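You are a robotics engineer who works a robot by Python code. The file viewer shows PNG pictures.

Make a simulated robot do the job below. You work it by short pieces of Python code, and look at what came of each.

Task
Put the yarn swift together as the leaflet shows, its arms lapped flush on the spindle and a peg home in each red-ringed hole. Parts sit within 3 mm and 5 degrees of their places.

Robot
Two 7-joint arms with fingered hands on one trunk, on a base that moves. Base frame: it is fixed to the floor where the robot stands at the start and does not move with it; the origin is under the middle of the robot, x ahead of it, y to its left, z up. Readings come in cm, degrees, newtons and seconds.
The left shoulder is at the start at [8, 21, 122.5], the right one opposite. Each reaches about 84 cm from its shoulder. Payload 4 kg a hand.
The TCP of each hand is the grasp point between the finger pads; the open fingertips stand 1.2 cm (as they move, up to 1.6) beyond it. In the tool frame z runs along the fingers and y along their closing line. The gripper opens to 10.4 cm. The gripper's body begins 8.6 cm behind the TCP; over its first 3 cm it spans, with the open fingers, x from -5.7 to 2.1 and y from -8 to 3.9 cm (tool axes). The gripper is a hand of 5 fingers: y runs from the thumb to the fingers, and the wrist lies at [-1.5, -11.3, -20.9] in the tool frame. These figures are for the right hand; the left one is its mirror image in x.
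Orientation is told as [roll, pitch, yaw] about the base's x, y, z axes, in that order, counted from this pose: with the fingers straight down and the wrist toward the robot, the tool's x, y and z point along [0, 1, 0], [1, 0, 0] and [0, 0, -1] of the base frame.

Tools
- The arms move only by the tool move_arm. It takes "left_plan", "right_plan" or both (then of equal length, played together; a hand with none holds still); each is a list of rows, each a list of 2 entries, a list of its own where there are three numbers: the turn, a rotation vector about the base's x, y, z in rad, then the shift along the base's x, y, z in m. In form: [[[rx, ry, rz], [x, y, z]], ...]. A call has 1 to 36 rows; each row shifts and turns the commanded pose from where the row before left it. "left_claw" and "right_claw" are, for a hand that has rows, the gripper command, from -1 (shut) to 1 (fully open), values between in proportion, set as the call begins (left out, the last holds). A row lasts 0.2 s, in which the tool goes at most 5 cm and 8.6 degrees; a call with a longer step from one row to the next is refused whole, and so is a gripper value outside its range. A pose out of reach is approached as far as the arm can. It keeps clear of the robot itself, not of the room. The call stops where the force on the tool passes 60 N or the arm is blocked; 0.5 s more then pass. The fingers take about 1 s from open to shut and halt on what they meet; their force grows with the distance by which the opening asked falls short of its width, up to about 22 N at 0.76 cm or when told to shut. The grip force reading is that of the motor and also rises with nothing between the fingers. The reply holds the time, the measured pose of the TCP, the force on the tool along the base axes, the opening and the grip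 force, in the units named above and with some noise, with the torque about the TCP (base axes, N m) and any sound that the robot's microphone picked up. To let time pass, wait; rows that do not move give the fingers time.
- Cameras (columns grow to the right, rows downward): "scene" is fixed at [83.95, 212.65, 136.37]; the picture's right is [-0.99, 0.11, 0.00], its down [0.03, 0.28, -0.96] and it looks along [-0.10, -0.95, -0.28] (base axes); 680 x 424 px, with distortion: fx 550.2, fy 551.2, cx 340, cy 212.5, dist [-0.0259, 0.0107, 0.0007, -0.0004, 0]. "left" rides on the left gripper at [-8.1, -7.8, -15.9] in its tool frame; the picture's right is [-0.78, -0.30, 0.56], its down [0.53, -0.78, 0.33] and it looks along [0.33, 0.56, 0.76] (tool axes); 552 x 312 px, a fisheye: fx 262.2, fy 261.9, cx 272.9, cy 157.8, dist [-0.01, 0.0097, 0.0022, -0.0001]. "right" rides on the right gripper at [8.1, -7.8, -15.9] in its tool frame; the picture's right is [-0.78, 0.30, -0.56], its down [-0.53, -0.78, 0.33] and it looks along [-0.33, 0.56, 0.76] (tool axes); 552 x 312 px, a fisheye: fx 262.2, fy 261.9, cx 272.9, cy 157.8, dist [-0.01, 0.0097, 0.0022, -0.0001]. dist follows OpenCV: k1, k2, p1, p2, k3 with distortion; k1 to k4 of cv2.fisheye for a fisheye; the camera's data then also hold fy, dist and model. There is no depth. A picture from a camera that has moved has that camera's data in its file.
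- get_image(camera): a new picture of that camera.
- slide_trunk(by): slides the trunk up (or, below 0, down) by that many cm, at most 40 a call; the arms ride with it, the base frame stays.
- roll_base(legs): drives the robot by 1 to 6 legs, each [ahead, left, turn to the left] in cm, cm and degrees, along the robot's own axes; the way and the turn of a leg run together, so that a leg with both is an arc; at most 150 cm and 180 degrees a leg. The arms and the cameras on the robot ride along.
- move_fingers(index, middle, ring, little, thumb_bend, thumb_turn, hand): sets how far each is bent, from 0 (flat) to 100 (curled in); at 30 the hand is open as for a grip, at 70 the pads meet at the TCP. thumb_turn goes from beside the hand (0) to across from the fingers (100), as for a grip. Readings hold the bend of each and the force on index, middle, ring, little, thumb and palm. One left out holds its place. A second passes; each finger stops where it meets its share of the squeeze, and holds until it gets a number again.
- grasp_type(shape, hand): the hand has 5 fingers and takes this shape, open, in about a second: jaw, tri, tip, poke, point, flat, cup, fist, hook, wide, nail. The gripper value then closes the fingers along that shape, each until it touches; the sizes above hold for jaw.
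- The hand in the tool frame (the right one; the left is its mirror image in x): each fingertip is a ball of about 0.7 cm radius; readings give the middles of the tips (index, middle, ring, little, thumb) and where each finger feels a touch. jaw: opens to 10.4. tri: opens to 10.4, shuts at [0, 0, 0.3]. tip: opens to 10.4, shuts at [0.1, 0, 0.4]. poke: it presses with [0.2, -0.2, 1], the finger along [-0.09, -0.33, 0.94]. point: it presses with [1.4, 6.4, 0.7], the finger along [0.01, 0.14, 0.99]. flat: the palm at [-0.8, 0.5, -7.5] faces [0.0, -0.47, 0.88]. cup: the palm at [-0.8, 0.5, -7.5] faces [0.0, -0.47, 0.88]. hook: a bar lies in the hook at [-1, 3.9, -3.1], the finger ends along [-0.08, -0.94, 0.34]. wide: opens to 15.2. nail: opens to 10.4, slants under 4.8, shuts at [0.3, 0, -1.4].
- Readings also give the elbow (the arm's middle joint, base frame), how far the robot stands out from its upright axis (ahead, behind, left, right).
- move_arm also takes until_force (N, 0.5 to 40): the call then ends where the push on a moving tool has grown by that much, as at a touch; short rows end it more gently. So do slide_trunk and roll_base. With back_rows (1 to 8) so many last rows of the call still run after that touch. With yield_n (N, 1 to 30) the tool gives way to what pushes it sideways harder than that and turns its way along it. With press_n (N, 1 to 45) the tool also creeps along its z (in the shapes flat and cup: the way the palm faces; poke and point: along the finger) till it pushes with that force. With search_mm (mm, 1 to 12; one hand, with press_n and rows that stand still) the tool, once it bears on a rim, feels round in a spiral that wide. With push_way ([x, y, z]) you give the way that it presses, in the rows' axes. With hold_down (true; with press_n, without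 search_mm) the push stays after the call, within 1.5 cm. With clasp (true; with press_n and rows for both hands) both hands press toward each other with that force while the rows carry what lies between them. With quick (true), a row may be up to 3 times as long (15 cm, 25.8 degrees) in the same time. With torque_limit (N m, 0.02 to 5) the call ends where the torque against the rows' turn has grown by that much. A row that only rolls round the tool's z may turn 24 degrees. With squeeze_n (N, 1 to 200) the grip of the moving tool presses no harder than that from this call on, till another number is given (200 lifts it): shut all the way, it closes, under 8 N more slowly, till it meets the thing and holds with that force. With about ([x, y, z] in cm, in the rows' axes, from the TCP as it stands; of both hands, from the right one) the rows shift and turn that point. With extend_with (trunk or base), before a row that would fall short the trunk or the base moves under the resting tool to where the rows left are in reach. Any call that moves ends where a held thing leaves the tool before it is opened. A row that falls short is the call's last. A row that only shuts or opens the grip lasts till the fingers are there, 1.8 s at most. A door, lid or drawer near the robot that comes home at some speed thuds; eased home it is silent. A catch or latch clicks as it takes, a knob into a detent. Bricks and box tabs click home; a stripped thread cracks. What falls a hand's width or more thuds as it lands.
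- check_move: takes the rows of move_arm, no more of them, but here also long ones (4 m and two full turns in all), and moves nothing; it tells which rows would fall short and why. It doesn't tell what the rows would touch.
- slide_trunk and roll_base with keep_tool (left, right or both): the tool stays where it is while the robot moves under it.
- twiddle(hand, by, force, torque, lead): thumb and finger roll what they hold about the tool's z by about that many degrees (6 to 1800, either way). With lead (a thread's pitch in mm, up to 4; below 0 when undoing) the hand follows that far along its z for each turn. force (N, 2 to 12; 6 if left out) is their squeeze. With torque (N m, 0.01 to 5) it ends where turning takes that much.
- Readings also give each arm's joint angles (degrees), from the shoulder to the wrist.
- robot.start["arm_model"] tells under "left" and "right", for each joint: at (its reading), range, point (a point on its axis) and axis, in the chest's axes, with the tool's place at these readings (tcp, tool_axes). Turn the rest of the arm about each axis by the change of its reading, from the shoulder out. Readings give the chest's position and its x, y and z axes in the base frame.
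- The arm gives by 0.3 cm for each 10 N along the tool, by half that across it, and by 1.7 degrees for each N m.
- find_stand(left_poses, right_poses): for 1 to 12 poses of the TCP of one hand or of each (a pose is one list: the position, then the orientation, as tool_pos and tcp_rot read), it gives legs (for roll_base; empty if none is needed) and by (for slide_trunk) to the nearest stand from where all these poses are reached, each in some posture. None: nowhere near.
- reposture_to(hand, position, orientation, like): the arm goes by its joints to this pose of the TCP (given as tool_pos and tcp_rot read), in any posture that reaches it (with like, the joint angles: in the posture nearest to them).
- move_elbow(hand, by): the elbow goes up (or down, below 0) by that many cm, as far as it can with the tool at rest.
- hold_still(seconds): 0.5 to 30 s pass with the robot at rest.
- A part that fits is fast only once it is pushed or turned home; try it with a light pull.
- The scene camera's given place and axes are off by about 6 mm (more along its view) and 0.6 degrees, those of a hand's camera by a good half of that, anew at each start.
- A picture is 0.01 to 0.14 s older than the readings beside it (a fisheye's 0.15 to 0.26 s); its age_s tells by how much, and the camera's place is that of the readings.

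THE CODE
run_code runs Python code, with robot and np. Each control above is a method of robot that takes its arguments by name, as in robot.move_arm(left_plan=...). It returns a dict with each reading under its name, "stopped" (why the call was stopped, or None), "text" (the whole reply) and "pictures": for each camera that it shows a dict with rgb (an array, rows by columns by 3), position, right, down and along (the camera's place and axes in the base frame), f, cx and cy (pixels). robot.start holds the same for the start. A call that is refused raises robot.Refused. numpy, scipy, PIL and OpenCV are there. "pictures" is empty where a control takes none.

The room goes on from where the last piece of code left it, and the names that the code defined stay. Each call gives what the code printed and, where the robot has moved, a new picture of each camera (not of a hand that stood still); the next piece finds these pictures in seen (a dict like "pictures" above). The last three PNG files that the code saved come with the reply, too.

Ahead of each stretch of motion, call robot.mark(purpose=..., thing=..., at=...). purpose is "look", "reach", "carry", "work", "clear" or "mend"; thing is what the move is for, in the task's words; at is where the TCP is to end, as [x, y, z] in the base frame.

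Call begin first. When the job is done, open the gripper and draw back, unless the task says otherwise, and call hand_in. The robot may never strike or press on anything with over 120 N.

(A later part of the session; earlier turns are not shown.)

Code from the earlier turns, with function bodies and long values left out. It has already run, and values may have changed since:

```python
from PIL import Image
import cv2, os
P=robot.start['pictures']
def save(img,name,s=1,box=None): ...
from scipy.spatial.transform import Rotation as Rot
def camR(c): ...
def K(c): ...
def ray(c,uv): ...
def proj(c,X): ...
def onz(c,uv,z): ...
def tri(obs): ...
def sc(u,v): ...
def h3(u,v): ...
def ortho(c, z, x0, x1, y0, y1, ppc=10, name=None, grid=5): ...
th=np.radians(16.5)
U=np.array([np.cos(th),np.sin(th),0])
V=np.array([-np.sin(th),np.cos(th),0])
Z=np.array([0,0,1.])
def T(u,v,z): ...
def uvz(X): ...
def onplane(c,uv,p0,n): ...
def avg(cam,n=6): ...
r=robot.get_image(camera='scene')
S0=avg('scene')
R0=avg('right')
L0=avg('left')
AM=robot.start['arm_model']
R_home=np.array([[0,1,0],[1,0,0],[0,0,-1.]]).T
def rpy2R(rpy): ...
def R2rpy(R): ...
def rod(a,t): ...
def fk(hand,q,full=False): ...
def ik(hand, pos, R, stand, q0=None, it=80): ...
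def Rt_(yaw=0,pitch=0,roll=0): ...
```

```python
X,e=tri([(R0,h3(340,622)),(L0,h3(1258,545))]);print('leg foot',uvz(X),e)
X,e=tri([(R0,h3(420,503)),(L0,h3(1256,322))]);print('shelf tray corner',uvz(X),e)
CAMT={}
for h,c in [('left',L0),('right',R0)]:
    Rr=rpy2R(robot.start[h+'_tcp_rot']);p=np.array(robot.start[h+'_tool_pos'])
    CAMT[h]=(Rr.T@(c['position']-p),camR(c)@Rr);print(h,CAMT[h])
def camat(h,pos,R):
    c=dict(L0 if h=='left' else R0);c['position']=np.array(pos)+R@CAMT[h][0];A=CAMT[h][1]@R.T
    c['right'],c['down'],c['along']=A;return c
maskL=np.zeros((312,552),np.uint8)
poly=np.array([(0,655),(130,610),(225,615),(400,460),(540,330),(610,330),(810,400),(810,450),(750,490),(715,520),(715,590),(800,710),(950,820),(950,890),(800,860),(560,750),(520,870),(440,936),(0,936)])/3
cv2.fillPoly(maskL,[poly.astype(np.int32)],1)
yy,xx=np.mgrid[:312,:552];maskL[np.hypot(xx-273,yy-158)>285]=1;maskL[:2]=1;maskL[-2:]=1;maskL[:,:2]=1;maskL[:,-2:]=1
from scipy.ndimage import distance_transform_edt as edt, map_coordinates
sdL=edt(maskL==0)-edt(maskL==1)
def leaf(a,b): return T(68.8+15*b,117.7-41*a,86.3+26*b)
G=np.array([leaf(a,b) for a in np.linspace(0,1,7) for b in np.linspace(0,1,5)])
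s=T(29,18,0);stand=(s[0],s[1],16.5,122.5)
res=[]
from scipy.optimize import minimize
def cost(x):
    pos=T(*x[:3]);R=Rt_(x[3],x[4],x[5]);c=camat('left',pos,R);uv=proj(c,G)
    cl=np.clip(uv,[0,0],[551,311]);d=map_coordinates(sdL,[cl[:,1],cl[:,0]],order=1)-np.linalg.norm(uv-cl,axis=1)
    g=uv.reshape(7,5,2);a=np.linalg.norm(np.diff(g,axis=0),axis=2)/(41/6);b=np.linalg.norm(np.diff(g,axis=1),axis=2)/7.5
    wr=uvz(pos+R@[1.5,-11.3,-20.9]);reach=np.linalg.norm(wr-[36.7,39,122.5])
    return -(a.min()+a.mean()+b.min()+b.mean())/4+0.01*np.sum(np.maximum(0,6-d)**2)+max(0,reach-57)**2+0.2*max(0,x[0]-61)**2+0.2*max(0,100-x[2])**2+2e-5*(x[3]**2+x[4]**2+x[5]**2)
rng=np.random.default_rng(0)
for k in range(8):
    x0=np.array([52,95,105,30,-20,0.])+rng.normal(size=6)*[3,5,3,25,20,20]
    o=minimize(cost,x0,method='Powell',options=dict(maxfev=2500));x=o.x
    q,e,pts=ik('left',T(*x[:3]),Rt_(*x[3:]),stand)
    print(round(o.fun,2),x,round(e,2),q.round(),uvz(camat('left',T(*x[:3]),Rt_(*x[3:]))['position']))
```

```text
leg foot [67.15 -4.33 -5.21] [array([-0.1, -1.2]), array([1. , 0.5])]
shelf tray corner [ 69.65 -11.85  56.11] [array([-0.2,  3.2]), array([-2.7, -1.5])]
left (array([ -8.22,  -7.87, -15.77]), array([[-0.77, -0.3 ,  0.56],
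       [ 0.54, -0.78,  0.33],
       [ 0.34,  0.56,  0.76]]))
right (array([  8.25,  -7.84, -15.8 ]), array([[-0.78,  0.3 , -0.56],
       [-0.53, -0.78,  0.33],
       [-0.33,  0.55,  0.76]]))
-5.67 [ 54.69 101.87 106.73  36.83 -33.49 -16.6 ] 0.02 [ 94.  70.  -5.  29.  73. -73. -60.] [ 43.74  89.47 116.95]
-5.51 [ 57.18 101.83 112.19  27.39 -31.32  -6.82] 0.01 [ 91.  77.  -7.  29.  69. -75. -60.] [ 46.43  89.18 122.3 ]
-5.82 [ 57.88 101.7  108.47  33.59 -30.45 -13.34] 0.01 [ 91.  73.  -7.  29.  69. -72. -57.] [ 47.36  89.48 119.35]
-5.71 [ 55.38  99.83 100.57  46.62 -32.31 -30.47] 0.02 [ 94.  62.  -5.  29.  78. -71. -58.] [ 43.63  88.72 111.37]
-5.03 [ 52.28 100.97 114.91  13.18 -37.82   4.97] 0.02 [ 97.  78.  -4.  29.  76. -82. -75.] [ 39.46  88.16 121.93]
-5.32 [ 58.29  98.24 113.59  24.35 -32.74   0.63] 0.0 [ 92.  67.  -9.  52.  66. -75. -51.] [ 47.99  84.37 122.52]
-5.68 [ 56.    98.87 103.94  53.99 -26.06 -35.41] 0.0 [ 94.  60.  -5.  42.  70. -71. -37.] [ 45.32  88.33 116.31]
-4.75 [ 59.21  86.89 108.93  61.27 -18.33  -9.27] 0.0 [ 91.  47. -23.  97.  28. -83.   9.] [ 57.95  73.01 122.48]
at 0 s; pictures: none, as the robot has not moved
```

```python
LAST=dict(robot.start)
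def pose(h,r=None):
    r=r or LAST
    return np.array(r[h+'_tool_pos'],float),rpy2R(r[h+'_tcp_rot'])
def show(r,hands=('left','right'),more=False):
    print('t',r['t'],'stopped',r['stopped'])
    for h in hands:
        print(' ',h,'uvz',uvz(r[h+'_tool_pos']),'rot',r[h+'_tcp_rot'],'F',uvz(r[h+'_ft_force']),'Tq',uvz(r[h+'_torque']),'gap',r[h+'_finger_gap'],'grip',r[h+'_finger_force'],'ff',r[h+'_finger forces'])
        if more: print('    q',r[h+'_joint angles'],'elbow',uvz(r[h+'_elbow']),'tips',r[h+'_fingertips'])
    if more: print(' base',r['robot x, y, heading'],'chest',r['chest position'])
def do(f,**k):
    global LAST
    r=f(**k);LAST=r;return r
robot.mark(purpose='reach',thing='the stand at the table between the tray and the swift base',at=list(T(83,13.5,117).round(1)))
r=do(robot.roll_base,legs=[[26.7,22.1,16.5]])
print(r['text'])
show(r,more=True)
```

```text
t: 2.9
left_tool_pos: [52.25, 70.5, 110.54]
left_tcp_rot: [-0.2, 0.1, 16.6]
left_ft_force: [0.4, -0.2, 0.3]
left_torque: [0.03, 0.02, 0.04]
left_finger_gap: 10.36
left_finger_force: 0.1
left_shape: jaw
left_bend: [30.0, 30.0, 30.0, 30.0, 30.0, 97.0]
left_finger forces: [0.0, 0.1, 0.1, 0.1, 0.0, 0.0]
left_fingertips: [[-0.63, 5.86, 0.28], [1.05, 5.9, 0.4], [2.83, 6.0, 0.0], [4.33, 5.67, -1.94], [0.03, -5.87, 0.18]]
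left_joint angles: [66.0, 58.0, -33.8, 118.2, 57.5, -115.4, 13.7]
left_elbow: [27.07, 72.29, 105.19]
right_tool_pos: [75.99, 36.35, 117.22]
right_tcp_rot: [-0.1, 0.1, 16.6]
right_ft_force: [-0.2, -0.6, 0.6]
right_torque: [0.0, -0.04, -0.03]
right_finger_gap: 10.39
right_finger_force: 0.0
right_shape: jaw
right_bend: [30.0, 30.0, 30.0, 30.0, 30.0, 97.0]
right_finger forces: [0.0, 0.0, 0.0, 0.0, 0.0, 0.0]
right_fingertips: [[0.56, 5.82, 0.32], [-1.12, 5.85, 0.34], [-2.82, 5.92, 0.02], [-4.25, 5.67, -1.88], [-0.03, -5.95, 0.21]]
right_joint angles: [-37.7, 71.0, 19.1, 88.7, -37.1, -115.5, -3.7]
right_elbow: [52.84, 30.72, 110.87]
trunk travel left (down, up): [-60.0, 24.0]
robot x, y, heading: [23.01, 25.86, 16.5]
stands out: [61.1, 27.0, 51.1, 29.9]
chest position: [23.66, 25.95, 122.47]
chest axes: [[0.9583, 0.2858, -0.0024], [-0.2858, 0.9583, -0.0015], [0.0019, 0.0021, 1.0]]
t 2.9 stopped None
  left uvz [ 70.12  52.76 110.54] rot [-0.2, 0.1, 16.6] F [ 0.33 -0.31  0.3 ] Tq [0.03 0.01 0.04] gap 10.36 grip 0.1 ff [0.0, 0.1, 0.1, 0.1, 0.0, 0.0]
    q [66.0, 58.0, -33.8, 118.2, 57.5, -115.4, 13.7] elbow [ 46.49  61.62 105.19] tips [[-0.63, 5.86, 0.28], [1.05, 5.9, 0.4], [2.83, 6.0, 0.0], [4.33, 5.67, -1.94], [0.03, -5.87, 0.18]]
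  right uvz [ 83.18  13.27 117.22] rot [-0.1, 0.1, 16.6] F [-0.36 -0.52  0.6 ] Tq [-0.01 -0.04 -0.03] gap 10.39 grip 0.0 ff [0.0, 0.0, 0.0, 0.0, 0.0, 0.0]
    q [-37.7, 71.0, 19.1, 88.7, -37.1, -115.5, -3.7] elbow [ 59.39  14.45 110.87] tips [[0.56, 5.82, 0.32], [-1.12, 5.85, 0.34], [-2.82, 5.92, 0.02], [-4.25, 5.67, -1.88], [-0.03, -5.95, 0.21]]
 base [23.01, 25.86, 16.5] chest [23.66, 25.95, 122.47]
at 3 s; pictures: scene, right, left
```

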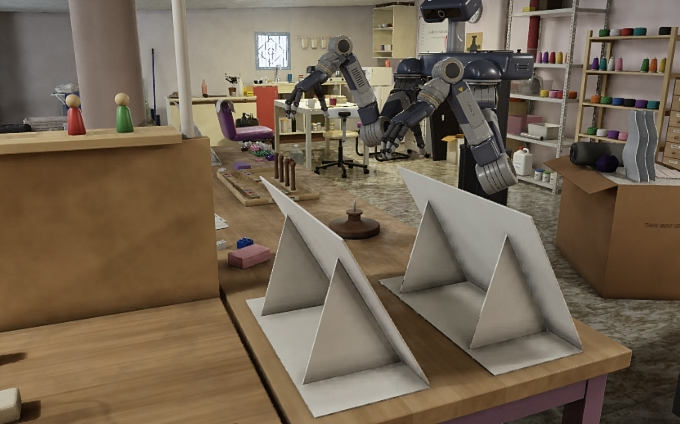

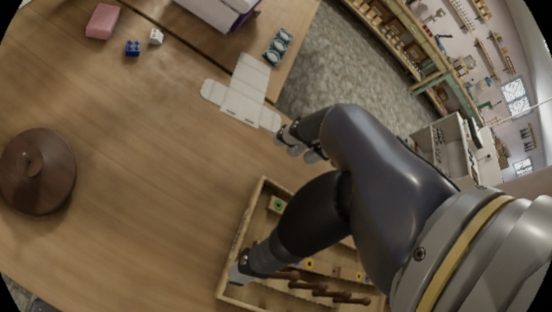

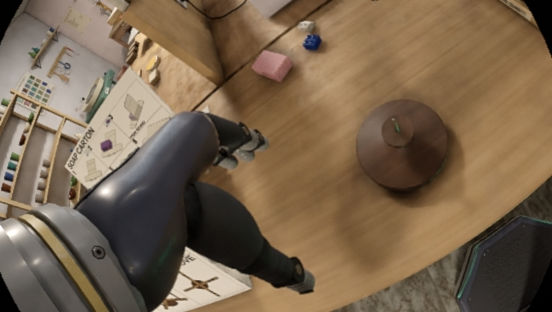

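```python
S1,R1,L1=avg('scene',3),avg('right',4),avg('left',4)
from scipy.spatial.transform import Slerp
from scipy.interpolate import PchipInterpolator, CubicSpline
def dense(p0,R0_,way,blend=3.0):
    # polyline through way=[(pos,R),..] with rounded corners; returns dense pos, rots
    ps=[np.array(p0,float)]+[np.array(w[0],float) for w in way];Rs=[R0_]+[w[1] for w in way]
    seg=[max(np.linalg.norm(ps[i+1]-ps[i]),np.degrees(Rot.from_matrix(Rs[i+1]@Rs[i].T).magnitude())*5/8.6,1e-3) for i in range(len(way))]
    s=np.r_[0,np.cumsum(seg)];n=max(50,int(s[-1]*20));t=np.linspace(0,s[-1],n)
    lin=lambda tt:np.stack([np.interp(tt,s,[p[k] for p in ps]) for k in range(3)],-1)
    Pp=lin(t)
    for i in range(1,len(ps)-1):
        b=min(blend,seg[i-1]/2,seg[i]/2)
        m=(t>s[i]-b)&(t<s[i]+b);a=((t[m]-(s[i]-b))/(2*b))[:,None]
        Pp[m]=(1-a)**2*lin(s[i]-b)+2*a*(1-a)*ps[i]+a**2*lin(s[i]+b)
    Rr=Slerp(s,Rot.from_matrix(Rs))(np.clip(t,0,s[-1]))
    return t,Pp,Rr
def mkrows(p0,R0_,way,step=4.0,n=None,blend=3.0,ease=True):
    t,Pp,Rr=dense(p0,R0_,way,blend);L=t[-1]
    if n is None: n=max(1,int(np.ceil(L/step))+(2 if ease and L>step*0.6 else 0))
    w=np.ones(n)
    if ease and n>=4: w[0]=0.4;w[-1]=0.3;w[1]=0.85;w[-2]=0.7
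    elif ease and n==3: w[0]=0.7;w[-1]=0.5
    tt=np.r_[0,np.cumsum(w)]/w.sum()*L
    pp=np.stack([np.interp(tt,t,Pp[:,k]) for k in range(3)],-1)
    rr=Slerp(t,Rr)(np.clip(tt,0,L))
    return [[[float(x) for x in (rr[i+1]*rr[i].inv()).as_rotvec()],[float(x) for x in (pp[i+1]-pp[i])/100]] for i in range(n)]
def plans(left=None,right=None,step=4.0,blend=3.0,ease=True,n=None):
    W={h:w for h,w in (('left',left),('right',right)) if w}
    if n is None: n=max(len(mkrows(*pose(h),w,step,None,blend,ease)) for h,w in W.items())
    return {h+'_plan':mkrows(*pose(h),w,step,n,blend,ease) for h,w in W.items()}
def go(left=None,right=None,step=4.0,blend=3.0,ease=True,n=None,**k):
    r=do(robot.move_arm,**plans(left,right,step,blend,ease,n),**k)
    return r
def chk(left=None,right=None,step=4.0,blend=3.0):
    r=robot.check_move(**plans(left,right,step,blend));print(r['text']);return r
look=(T(57.5,101,108.5),Rt_(33.6,-30.5,-13.3))
way=[(T(61,75,110),Rt_(15,-15,-6)),look]
chk(left=way,blend=10)
```

```text
every row is in reach
left fingertips at the last pose, as now bent (base frame): [[30.3, 116.5, 111.4], [29.2, 117.8, 111.0], [27.9, 119.0, 111.0], [25.8, 119.4, 112.2], [23.3, 109.1, 105.4]]
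at 3 s; pictures: scene
```

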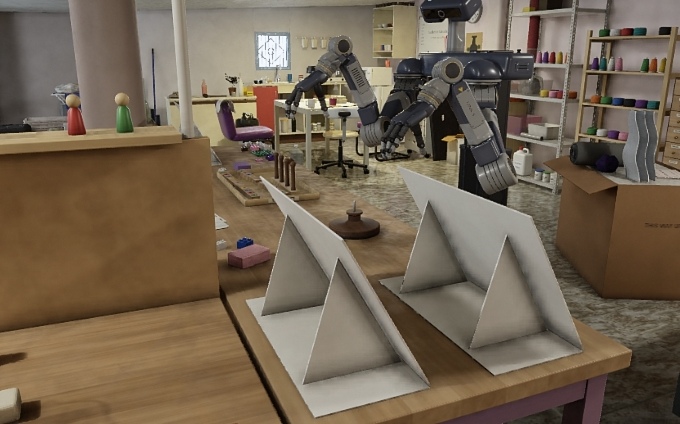

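```python
robot.mark(purpose='look',thing='the leaflet',at=list(look[0].round(1)))
r=go(left=way,blend=10,step=4.5);show(r,['left'],True)
L2=avg('left',8)
def rectleaf(c,name,ppc=30):
    A,B=np.meshgrid(np.linspace(-0.08,1.08,int(41*1.16*ppc)),np.linspace(1.08,-0.08,int(30*1.16*ppc)))
    pts=(68.8+15*B)[...,None]*U+(117.7-41*A)[...,None]*V+(86.3+26*B)[...,None]*Z
    uv=proj(c,pts.reshape(-1,3)).astype(np.float32).reshape(A.shape+(2,))
    img=cv2.remap(c['rgb'],uv[...,0],uv[...,1],cv2.INTER_LANCZOS4);Image.fromarray(img).save(name)
rectleaf(L2,'leaf.png')
```

```text
t 6.8 stopped None
  left uvz [ 57.52 100.64 108.75] rot [-13.2, -30.5, 50.3] F [-0.21 -1.4   1.  ] Tq [ 0.01 -0.    0.04] gap 10.36 grip 0.2 ff [0.0, 0.0, 0.0, 0.1, 0.1, 0.1]
    q [92.1, 69.7, -5.8, 36.7, 67.6, -74.8, -53.3] elbow [ 36.43  66.49 110.09] tips [[-0.63, 5.86, 0.28], [1.05, 5.9, 0.4], [2.83, 6.0, 0.0], [4.33, 5.67, -1.94], [0.03, -5.87, 0.18]]
 base [23.01, 25.86, 16.5] chest [23.55, 25.99, 122.45]
at 7 s; pictures: scene, left, leaf.png
```

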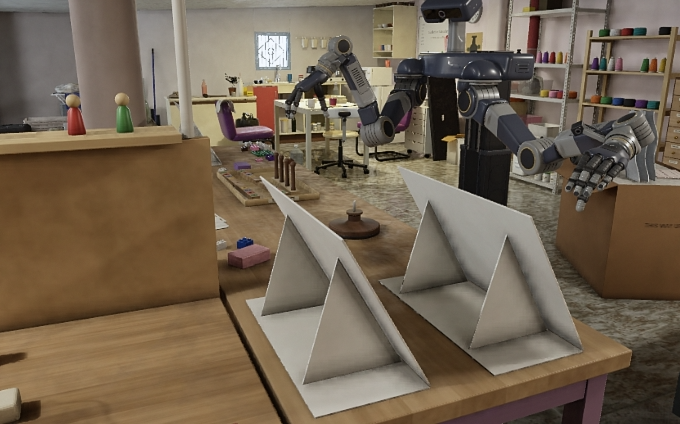

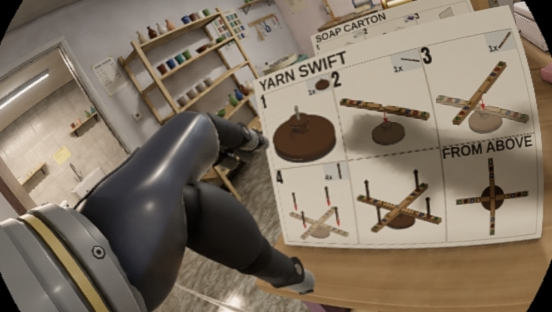

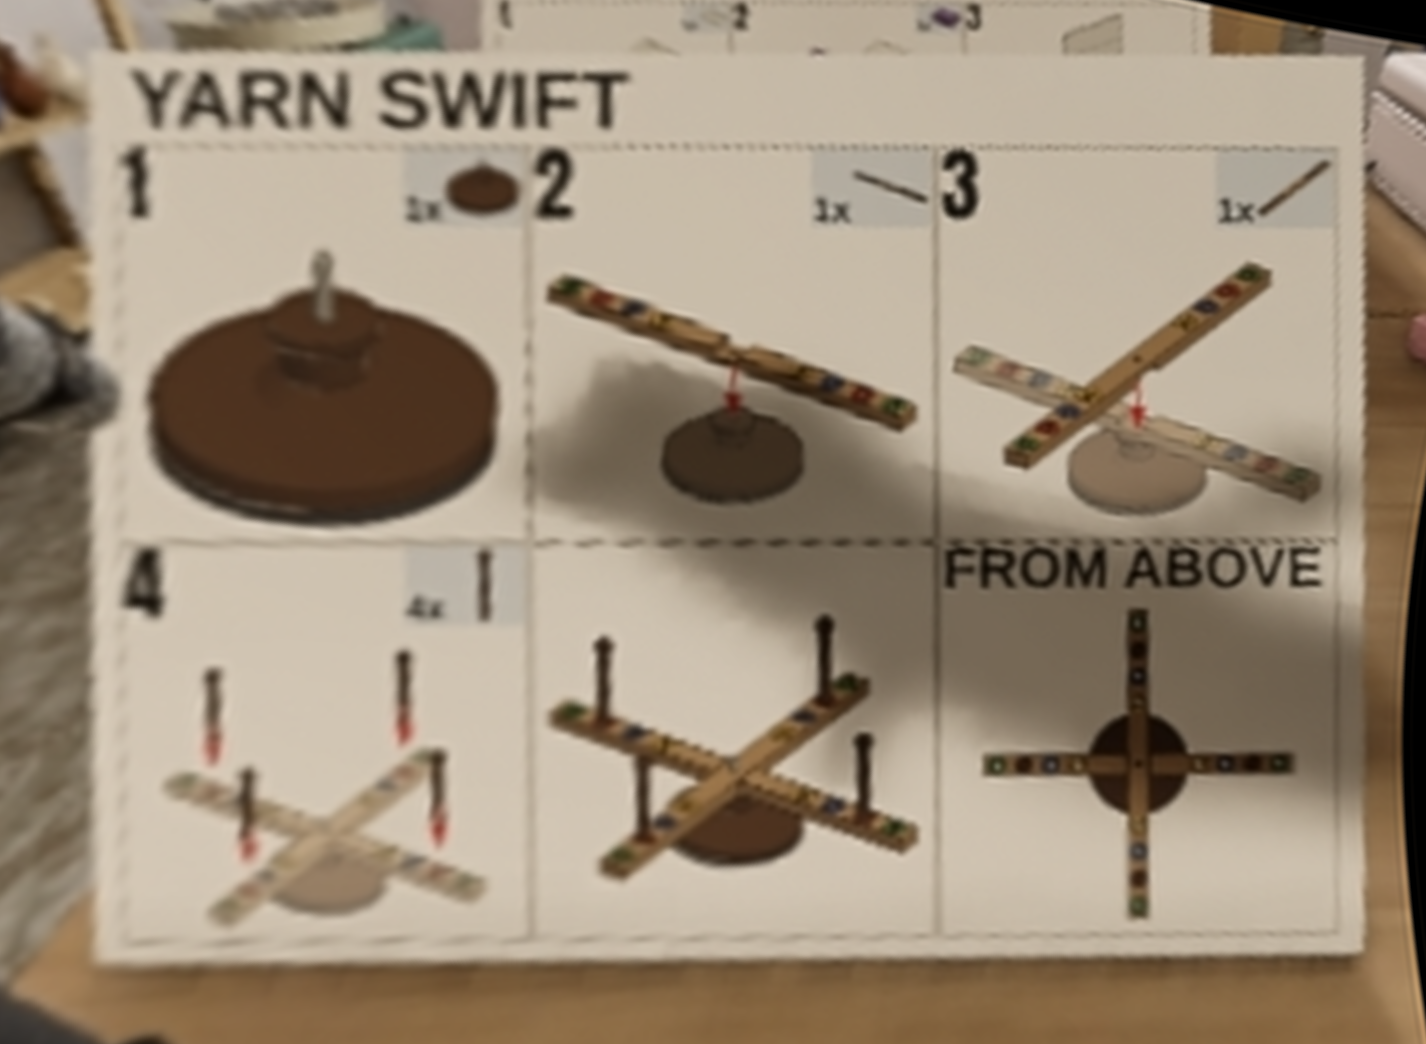

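```python
def zoom(c,box,s,name,pts=None,gain=1.0,gamma=1.0,tick=10):
    x0,y0,x1,y1=box;img=c['rgb'].astype(np.float32)
    W=int((x1-x0)*s);H=int((y1-y0)*s)
    mx,my=np.meshgrid(x0+np.arange(W)/s,y0+np.arange(H)/s)
    o=cv2.remap(img,mx.astype(np.float32),my.astype(np.float32),cv2.INTER_CUBIC)
    o=(255*np.clip(o*gain/255,0,1)**gamma).astype(np.uint8)
    for x in range(int(np.ceil(x0/tick)*tick),int(x1),tick):
        u=int((x-x0)*s);cv2.line(o,(u,0),(u,8),(255,255,0),1);cv2.putText(o,str(x),(u-10,20),0,0.4,(255,255,0),1)
    for y in range(int(np.ceil(y0/tick)*tick),int(y1),tick):
        v=int((y-y0)*s);cv2.line(o,(0,v),(8,v),(255,255,0),1);cv2.putText(o,str(y),(10,v+4),0,0.4,(255,255,0),1)
    if pts is not None:
        for p in np.array(pts).reshape(-1,2):
            cv2.circle(o,(int(round((p[0]-x0)*s)),int(round((p[1]-y0)*s))),1,(0,255,255),-1)
    if name: Image.fromarray(o).save(name)
    return o
zoom(L1,(345,90,465,200),8,'a.png',gain=1.3,gamma=0.8)
zoom(R1,(0,115,100,225),8,'b.png',gain=1.5,gamma=0.8)
zoom(S1,(320,190,390,245),14,'c.png',gain=1.2,gamma=0.8)
```

```text
at 7 s; pictures: a.png, b.png, c.png
```

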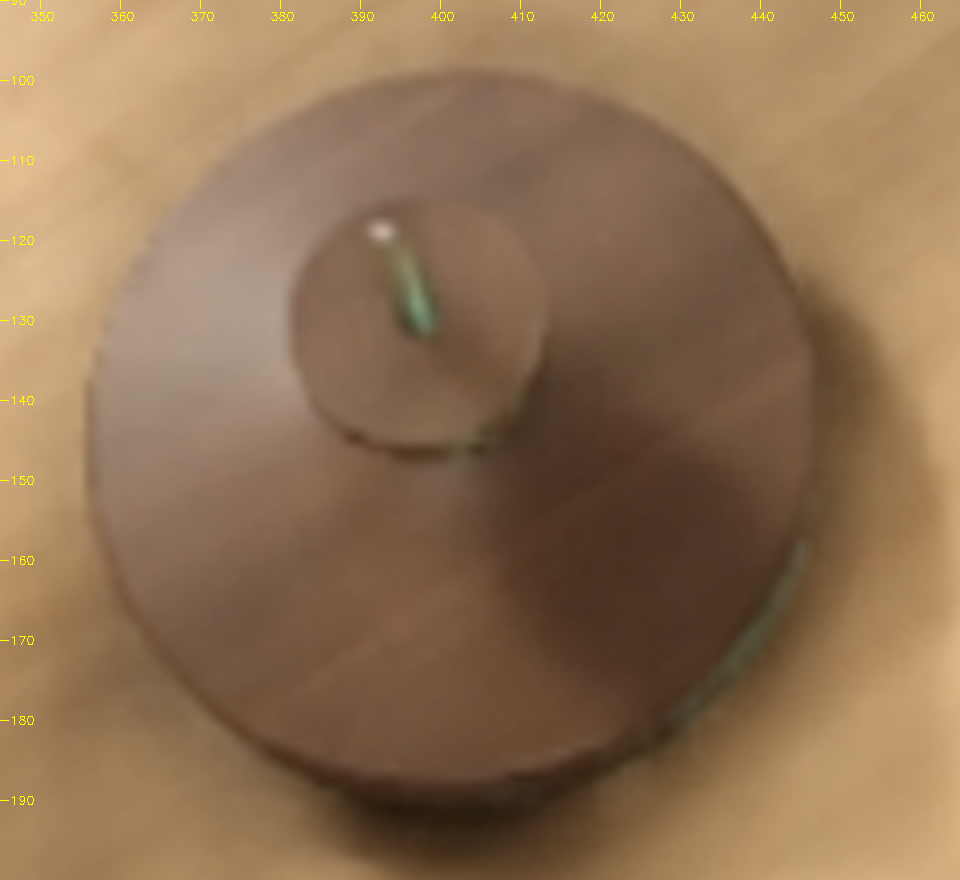

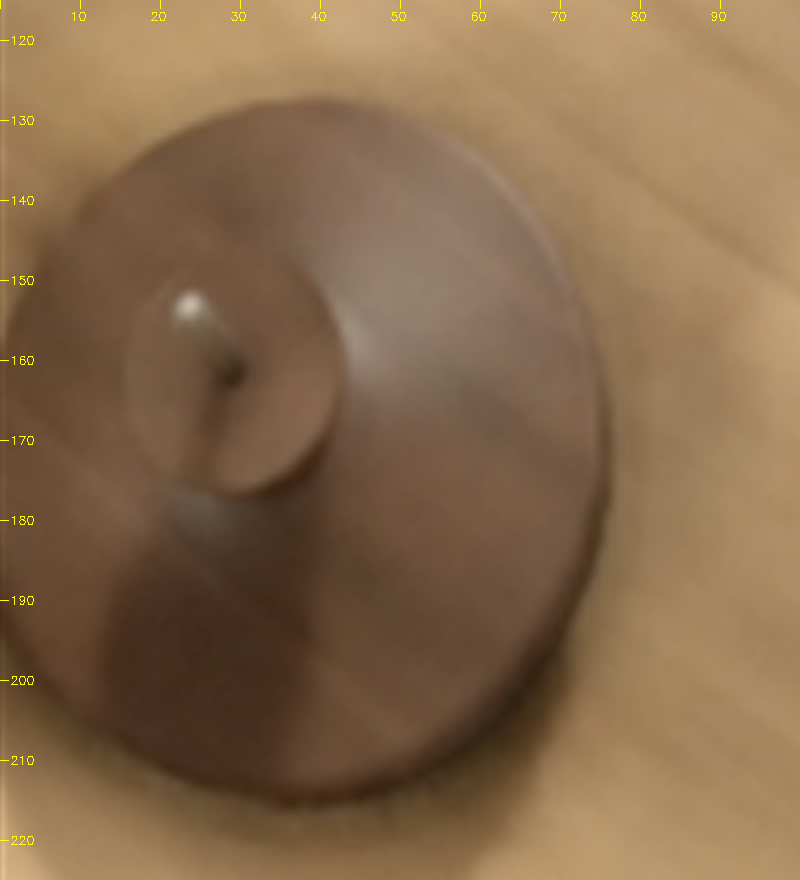

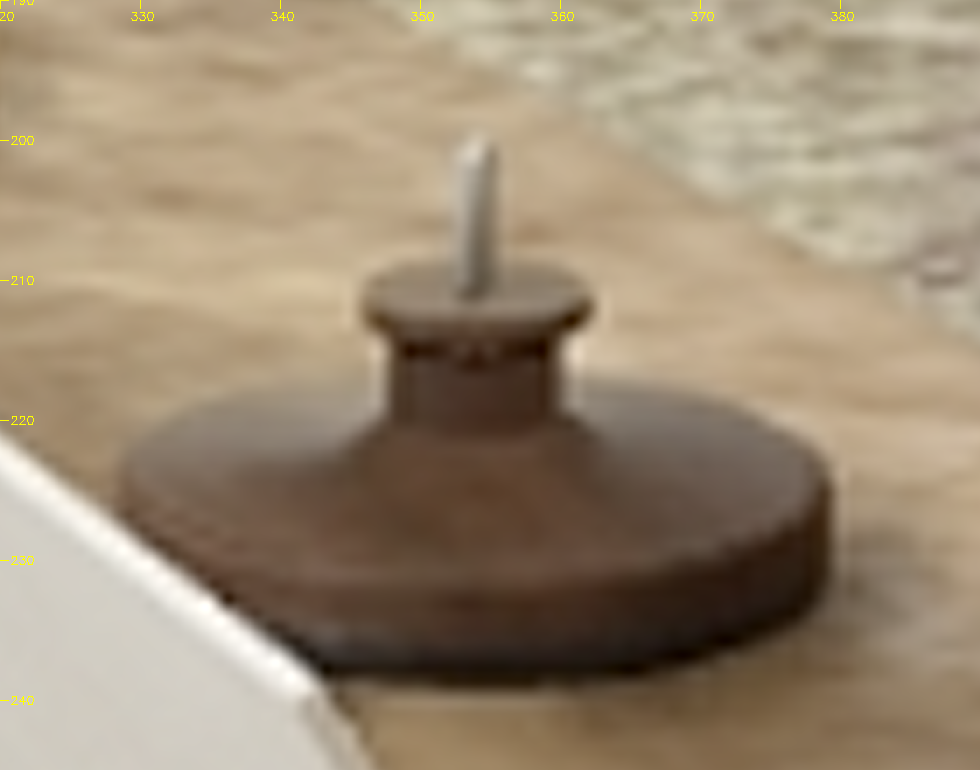

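```python
Xf,e=tri([(L1,(397.3,130.2)),(R1,(29.4,161.4)),(S1,(354.0,210.8))]);print('foot',uvz(Xf),e)
Xt,e=tri([(L1,(392.9,118.5)),(R1,(23.7,153.0)),(S1,(354.2,199.8))]);print('tip',uvz(Xt),e)
X,e=tri([(L1,(397.3,130.2)),(R1,(29.4,161.4))]);print('foot LR',uvz(X),e)
def handpts(h,pos,R):
    m=1 if h=='right' else -1
    pts=[(m*x,y,z,0.3) for x in(-5.8,2.4) for y in(-6.8,0,7.4) for z in(-12.9,-6,1.1)]+[(-1.5*m,-11.3,-20.9,5),(8.1*m,-7.8,-15.9,3),(-1.5*m,-7,-15,5)]
    pts=np.array(pts,float);return pos+pts[:,:3]@R.T,pts[:,3]
SP=uvz(Xf)
def segd(p,a,b):
    t=np.clip(((p-a)@(b-a))/((b-a)@(b-a)),0,1);return np.linalg.norm(p-a-t[:,None]*(b-a),axis=1)
def axis(psi): return np.array([-np.sin(np.radians(psi)),np.cos(np.radians(psi)),0])
stand=(23.25,25.75,16.5,122.45)
def cost(x,vb=False):
    pos=T(*x[:3]);R=Rt_(x[3],x[4],x[5]);c=camat('left',pos,R)
    tg=np.array([Xf+[0,0,dz] for dz in (-4,0,7)]);uv=proj(c,tg)
    cl=np.clip(uv,[0,0],[551,311]);d=map_coordinates(sdL,[cl[:,1],cl[:,0]],order=1)-np.linalg.norm(uv-cl,axis=1)
    dv=uvz(c['position'])-SP;el=np.degrees(np.arctan2(dv[2]-3,np.hypot(dv[0],dv[1])));az=np.degrees(np.arctan2(dv[1],dv[0]))
    hp,rad=handpts('left',pos,R);hp=uvz(hp);pen=0
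    for psi in (-20,70):
        for dz in (1,7):
            a=SP+[0,0,dz];pen+=np.sum(np.maximum(0,7-(segd(hp,a-21*axis(psi),a+21*axis(psi))-rad))**2)
    pen+=np.sum(np.maximum(0,22-(segd(hp,SP,SP+[0,0,30])-rad))**2)
    pen+=np.sum(np.maximum(0,92-hp[:,2]+rad)**2)
    pen+=np.sum(np.maximum(0,np.minimum(hp[:,1]+rad-72,hp[:,0]+rad-(63+np.clip(hp[:,2]-86,0,26)*15/26)))**2)
    if vb: print('dist',np.linalg.norm(dv).round(1),'el',el.round(),'az',az.round(),'uv',uv[1].round(),'pen',pen.round(2))
    return np.linalg.norm(dv)+0.05*np.sum(np.maximum(0,35-d)**2)+pen+0.02*(el-28)**2+0.01*(az-118)**2+5e-4*((x[3]+30)**2+x[4]**2+x[5]**2)
for k in range(6):
    x0=np.array([68,66,100,-35,0,0.])+rng.normal(size=6)*[3,3,3,15,10,10]
    o=minimize(cost,x0,method='Powell',options=dict(maxfev=2500));x=o.x
    q,e,pts=ik('left',T(*x[:3]),Rt_(*x[3:]),stand)
    print(round(o.fun,2),x,round(e,2),q.round(),uvz(pts[3]));cost(x,True)
```

```text
foot [78.79 40.33 91.76] [array([-0.1,  2. ]), array([-2. ,  1.5]), array([-2.3, -0.3])]
tip [78.86 40.36 95.13] [array([-0.1,  2.8]), array([-2.2,  1.8]), array([-2.6, -0.5])]
foot LR [79.13 40.17 91.71] [array([-0.4, -0.2]), array([0. , 0.4])]
45.62 [ 65.19  66.18  96.82 -64.11  -4.84 -17.74] 0.0 [  79.   69.  -65.   53.  102. -113.  -80.] [ 40.62  66.57 111.2 ]
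dist 44.5 el 26.0 az 122.0 uv [231.  69.] pen 0.13
35.71 [ 78.39  65.06 101.36 -10.18 -38.51  -6.1 ] 0.0 [ 79.  32. -29.  86.  81. -72. -53.] [39.22 53.49 96.28]
dist 32.8 el 28.0 az 130.0 uv [512. 132.] pen 0.46
45.53 [ 65.28  66.31  97.21 -67.41  -1.88 -14.74] 0.01 [  80.   70.  -64.   57.   99. -113.  -81.] [ 40.53  66.61 111.26]
dist 44.3 el 27.0 az 122.0 uv [222.  67.] pen 0.18
45.56 [ 65.14  66.47  97.1  -69.01  -0.7  -13.  ] 0.01 [  80.   69.  -64.   58.   97. -113.  -83.] [ 40.27  66.53 111.  ]
dist 44.3 el 27.0 az 123.0 uv [216.  66.] pen 0.13
45.55 [ 65.23  66.21  97.   -65.87  -3.32 -16.09] 0.02 [  80.   69.  -65.   55.  100. -113.  -81.] [ 40.53  66.56 111.15]
dist 44.3 el 27.0 az 122.0 uv [226.  68.] pen 0.18
45.56 [ 65.24  66.21  96.99 -65.56  -3.61 -16.46] 0.02 [  80.   69.  -65.   54.  101. -113.  -81.] [ 40.58  66.58 111.21]
dist 44.4 el 26.0 az 122.0 uv [227.  68.] pen 0.17
at 7 s; pictures: none, as the robot has not moved
```

```python
def orthoT(c,z,u0,u1,v0,v1,ppc=20,name=None,grid=2,gain=1.3,gamma=0.85,pts=None):
    us=np.arange(u1,u0,-1/ppc); vs=np.arange(v1,v0,-1/ppc)
    Vv,Uu=np.meshgrid(vs,us)
    P3=Uu[...,None]*U+Vv[...,None]*V+z*Z
    uv=proj(c,P3.reshape(-1,3)).astype(np.float32).reshape(Uu.shape+(2,))
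    img=cv2.remap(c['rgb'].astype(np.float32),uv[...,0],uv[...,1],cv2.INTER_CUBIC)
    img=(255*np.clip(img*gain/255,0,1)**gamma).astype(np.uint8)
    if grid:
        for x in np.arange(np.ceil(u0/grid)*grid,u1,grid):
            v=int(round((u1-x)*ppc)); cv2.line(img,(0,v),(10,v),(255,255,0),1); cv2.putText(img,'%g'%x,(12,v+4),0,0.4,(255,255,0),1)
        for y in np.arange(np.ceil(v0/grid)*grid,v1,grid):
            u=int(round((v1-y)*ppc)); cv2.line(img,(u,0),(u,10),(255,255,0),1); cv2.putText(img,'%g'%y,(u-8,22),0,0.4,(255,255,0),1)
    if pts is not None:
        for p in pts: cv2.circle(img,(int(round((v1-p[1])*ppc)),int(round((u1-p[0])*ppc))),2,(0,255,255),-1)
    if name: Image.fromarray(img).save(name)
    return img
orthoT(R0,88.2,72,106,-52,6,24,'a.png')
orthoT(R1,88.2,72,106,-52,6,24,'b.png')
orthoT(L0,88.2,72,106,-52,6,24,'c.png');
```

```text
at 7 s; pictures: a.png, b.png, c.png
```

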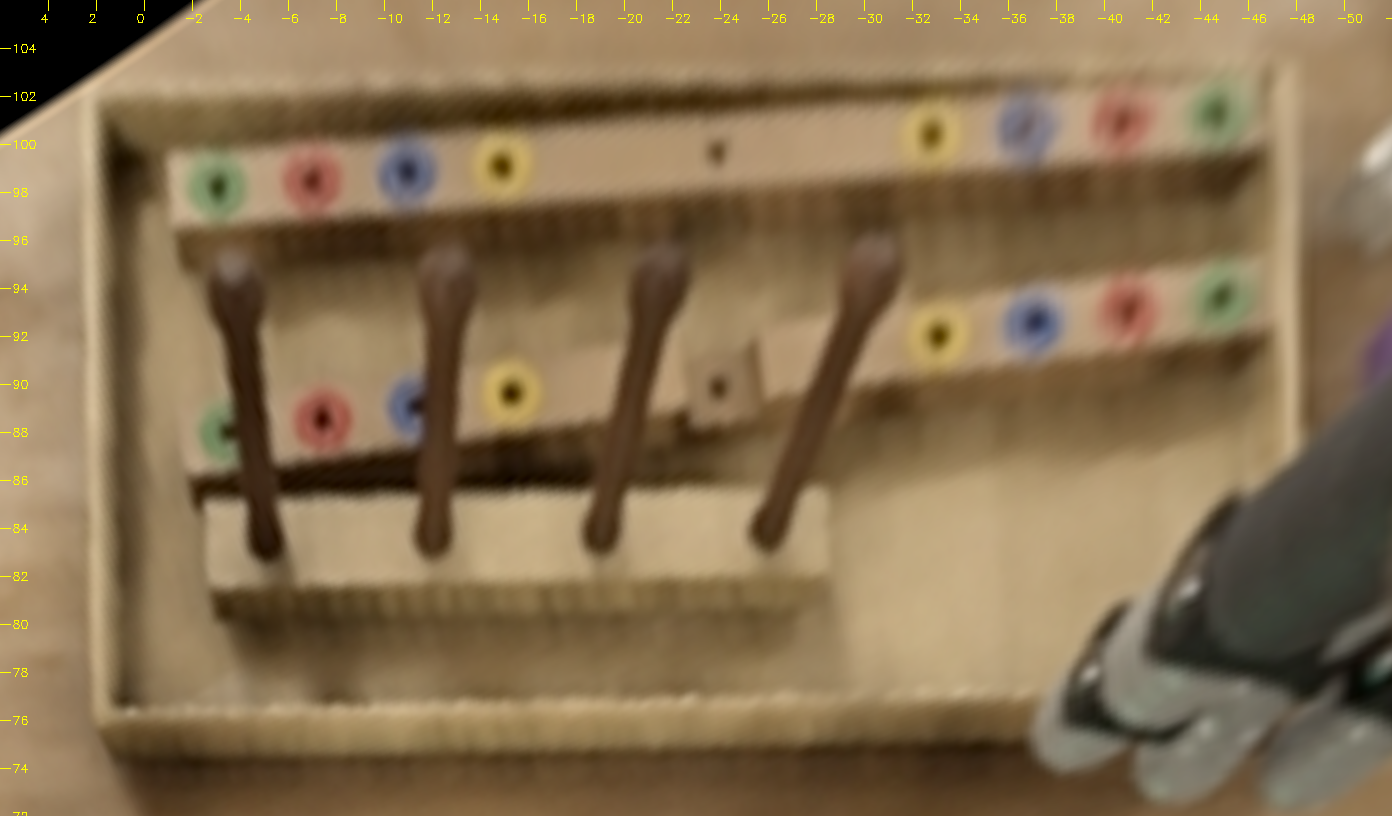

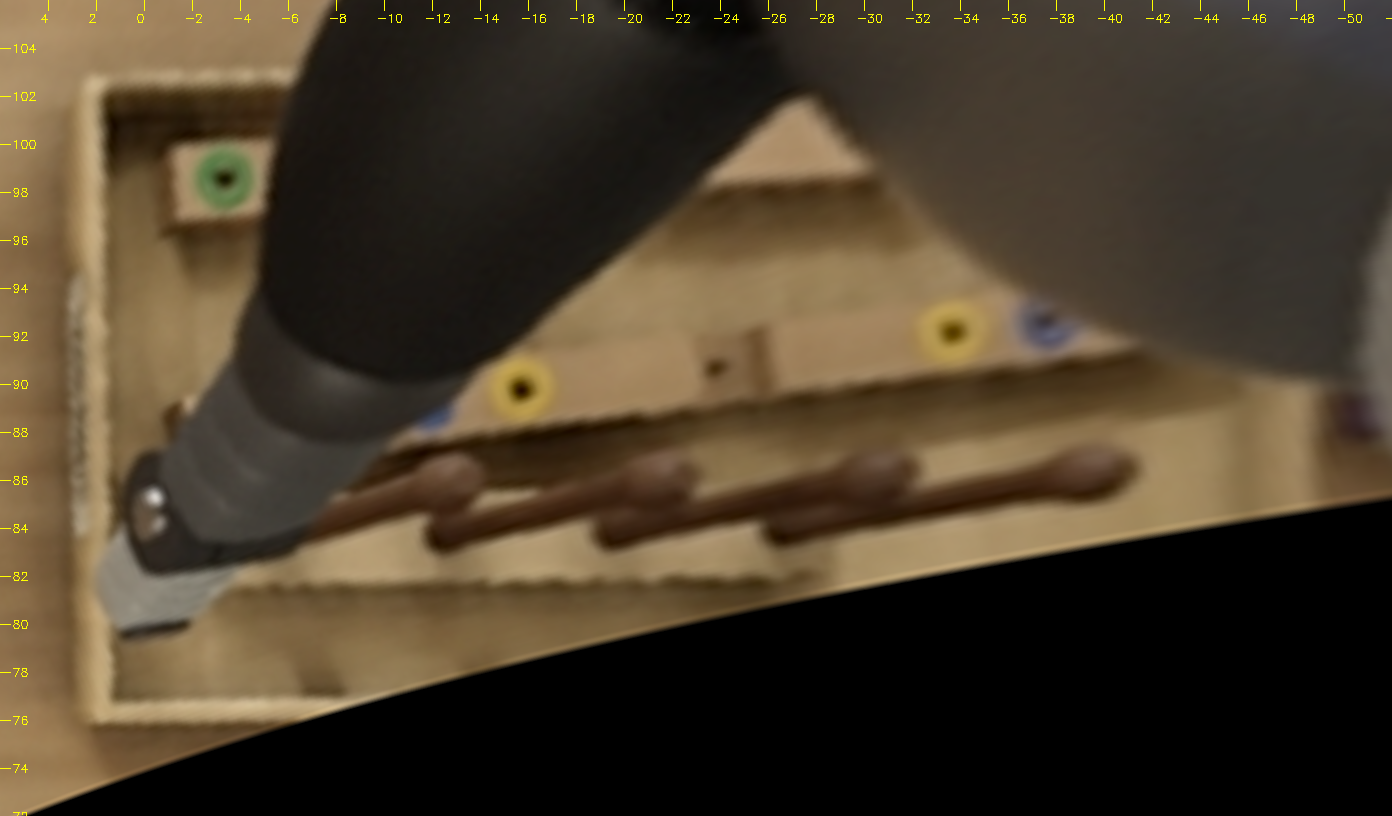

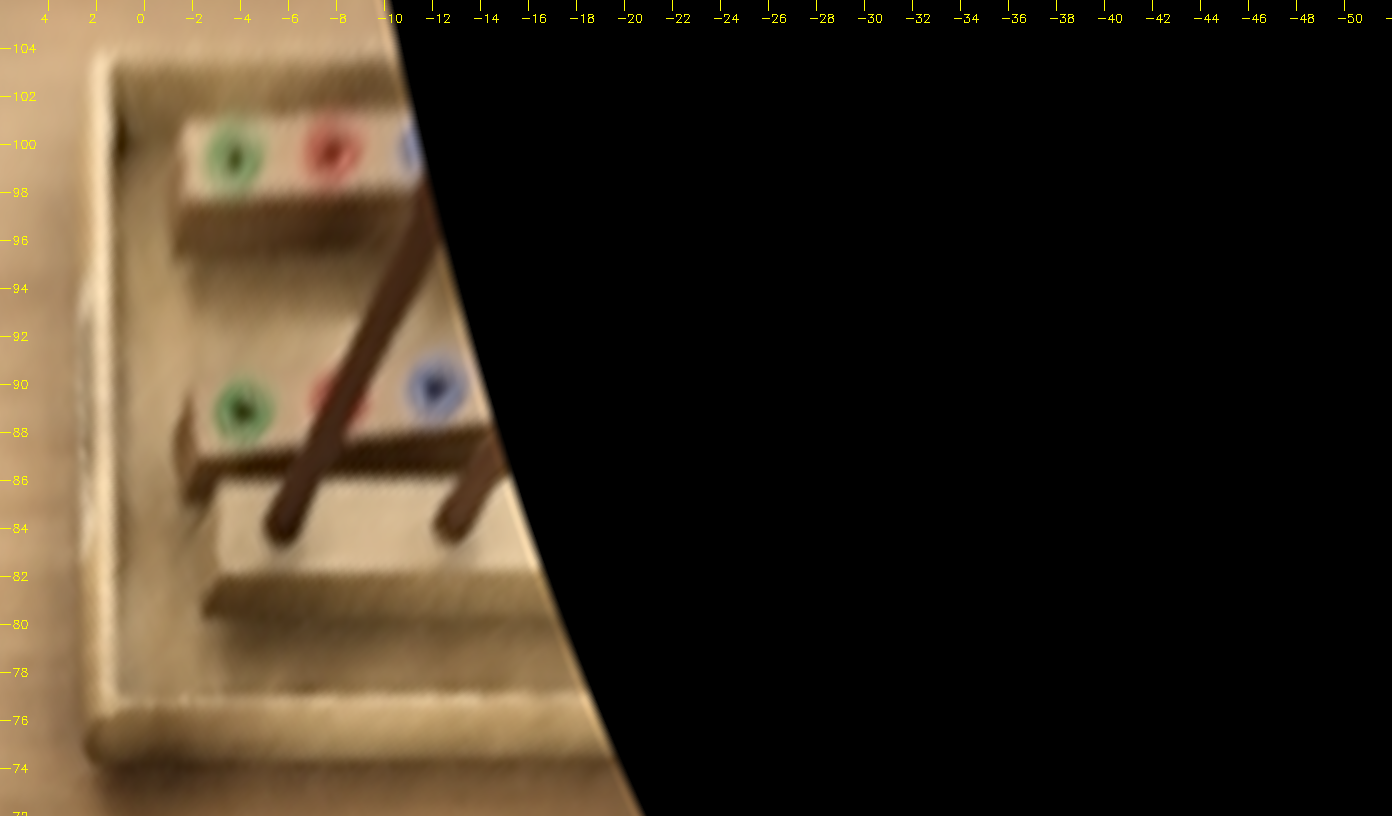

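```python
def claw(w): return float(np.clip(w/5.2-1,-1,1))
pre=(T(91.2,-28.2,102.5),Rt_(7.7))
lw=[(T(61,72,106),Rt_(5,-35,-8)),(T(77,63.5,101.5),Rt_(-12,-38,-6))]
rw=[(T(88,-14,111),Rt_(5)),pre]
chk(left=lw,right=rw,blend=10)
robot.mark(purpose='reach',thing='the arm with the notch up',at=list(pre[0].round(1)))
r=go(left=lw,right=rw,blend=10,step=4.5,right_claw=claw(5.8));show(r,more=True)
def snap(cam,n=6):
    c=avg(cam,n)
    if cam!='scene': c['tool']=pose(cam)
    c['cam']=cam
    return c
R2=snap('right');L3=snap('left');S2=snap('scene',3)
orthoT(R2,88.3,72,106,-40,6,28,'a.png')
zoom(L3,(430,60,552,200),7,'b.png');
```

```text
every row is in reach
left fingertips at the last pose, as now bent (base frame): [[60.5, 82.6, 104.7], [60.6, 84.3, 104.6], [60.4, 86.1, 104.8], [59.0, 87.6, 106.0], [51.2, 82.5, 97.5]]
right fingertips at the last pose, as now bent (base frame): [[100.5, 1.7, 102.2], [101.2, 0.2, 102.1], [101.9, -1.4, 102.5], [102.4, -2.8, 104.4], [90.0, -3.6, 102.3]]
t 10.6 stopped None
  left uvz [ 76.91  63.61 101.32] rot [-5.8, -37.7, 4.2] F [-0.5  -0.27 -0.3 ] Tq [0.02 0.02 0.01] gap 10.36 grip 0.0 ff [0.0, 0.1, 0.0, 0.1, 0.0, 0.0]
    q [70.7, 28.2, -14.2, 90.4, 75.7, -81.6, -53.6] elbow [41.34 50.6  95.11] tips [[-0.63, 5.86, 0.28], [1.05, 5.9, 0.4], [2.83, 6.0, 0.0], [4.33, 5.67, -1.94], [0.03, -5.87, 0.18]]
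  right uvz [ 91.14 -28.24 102.36] rot [0.0, -0.2, 24.2] F [-0.74 -0.72  0.1 ] Tq [-0.02  0.02 -0.02] gap 5.79 grip 0.0 ff [0.0, 0.0, 0.0, 0.1, 0.0, 0.1]
    q [9.7, 75.7, 59.4, 57.4, -26.6, -89.5, -61.6] elbow [ 66.37  -5.87 114.09] tips [[0.55, 3.63, 0.33], [-1.12, 3.6, 0.47], [-2.72, 3.7, -0.03], [-4.13, 3.73, -1.18], [0.02, -3.71, 0.28]]
 base [23.01, 25.86, 16.5] chest [23.57, 25.79, 122.35]
at 11 s; pictures: scene, right, left, a.png, b.png
```

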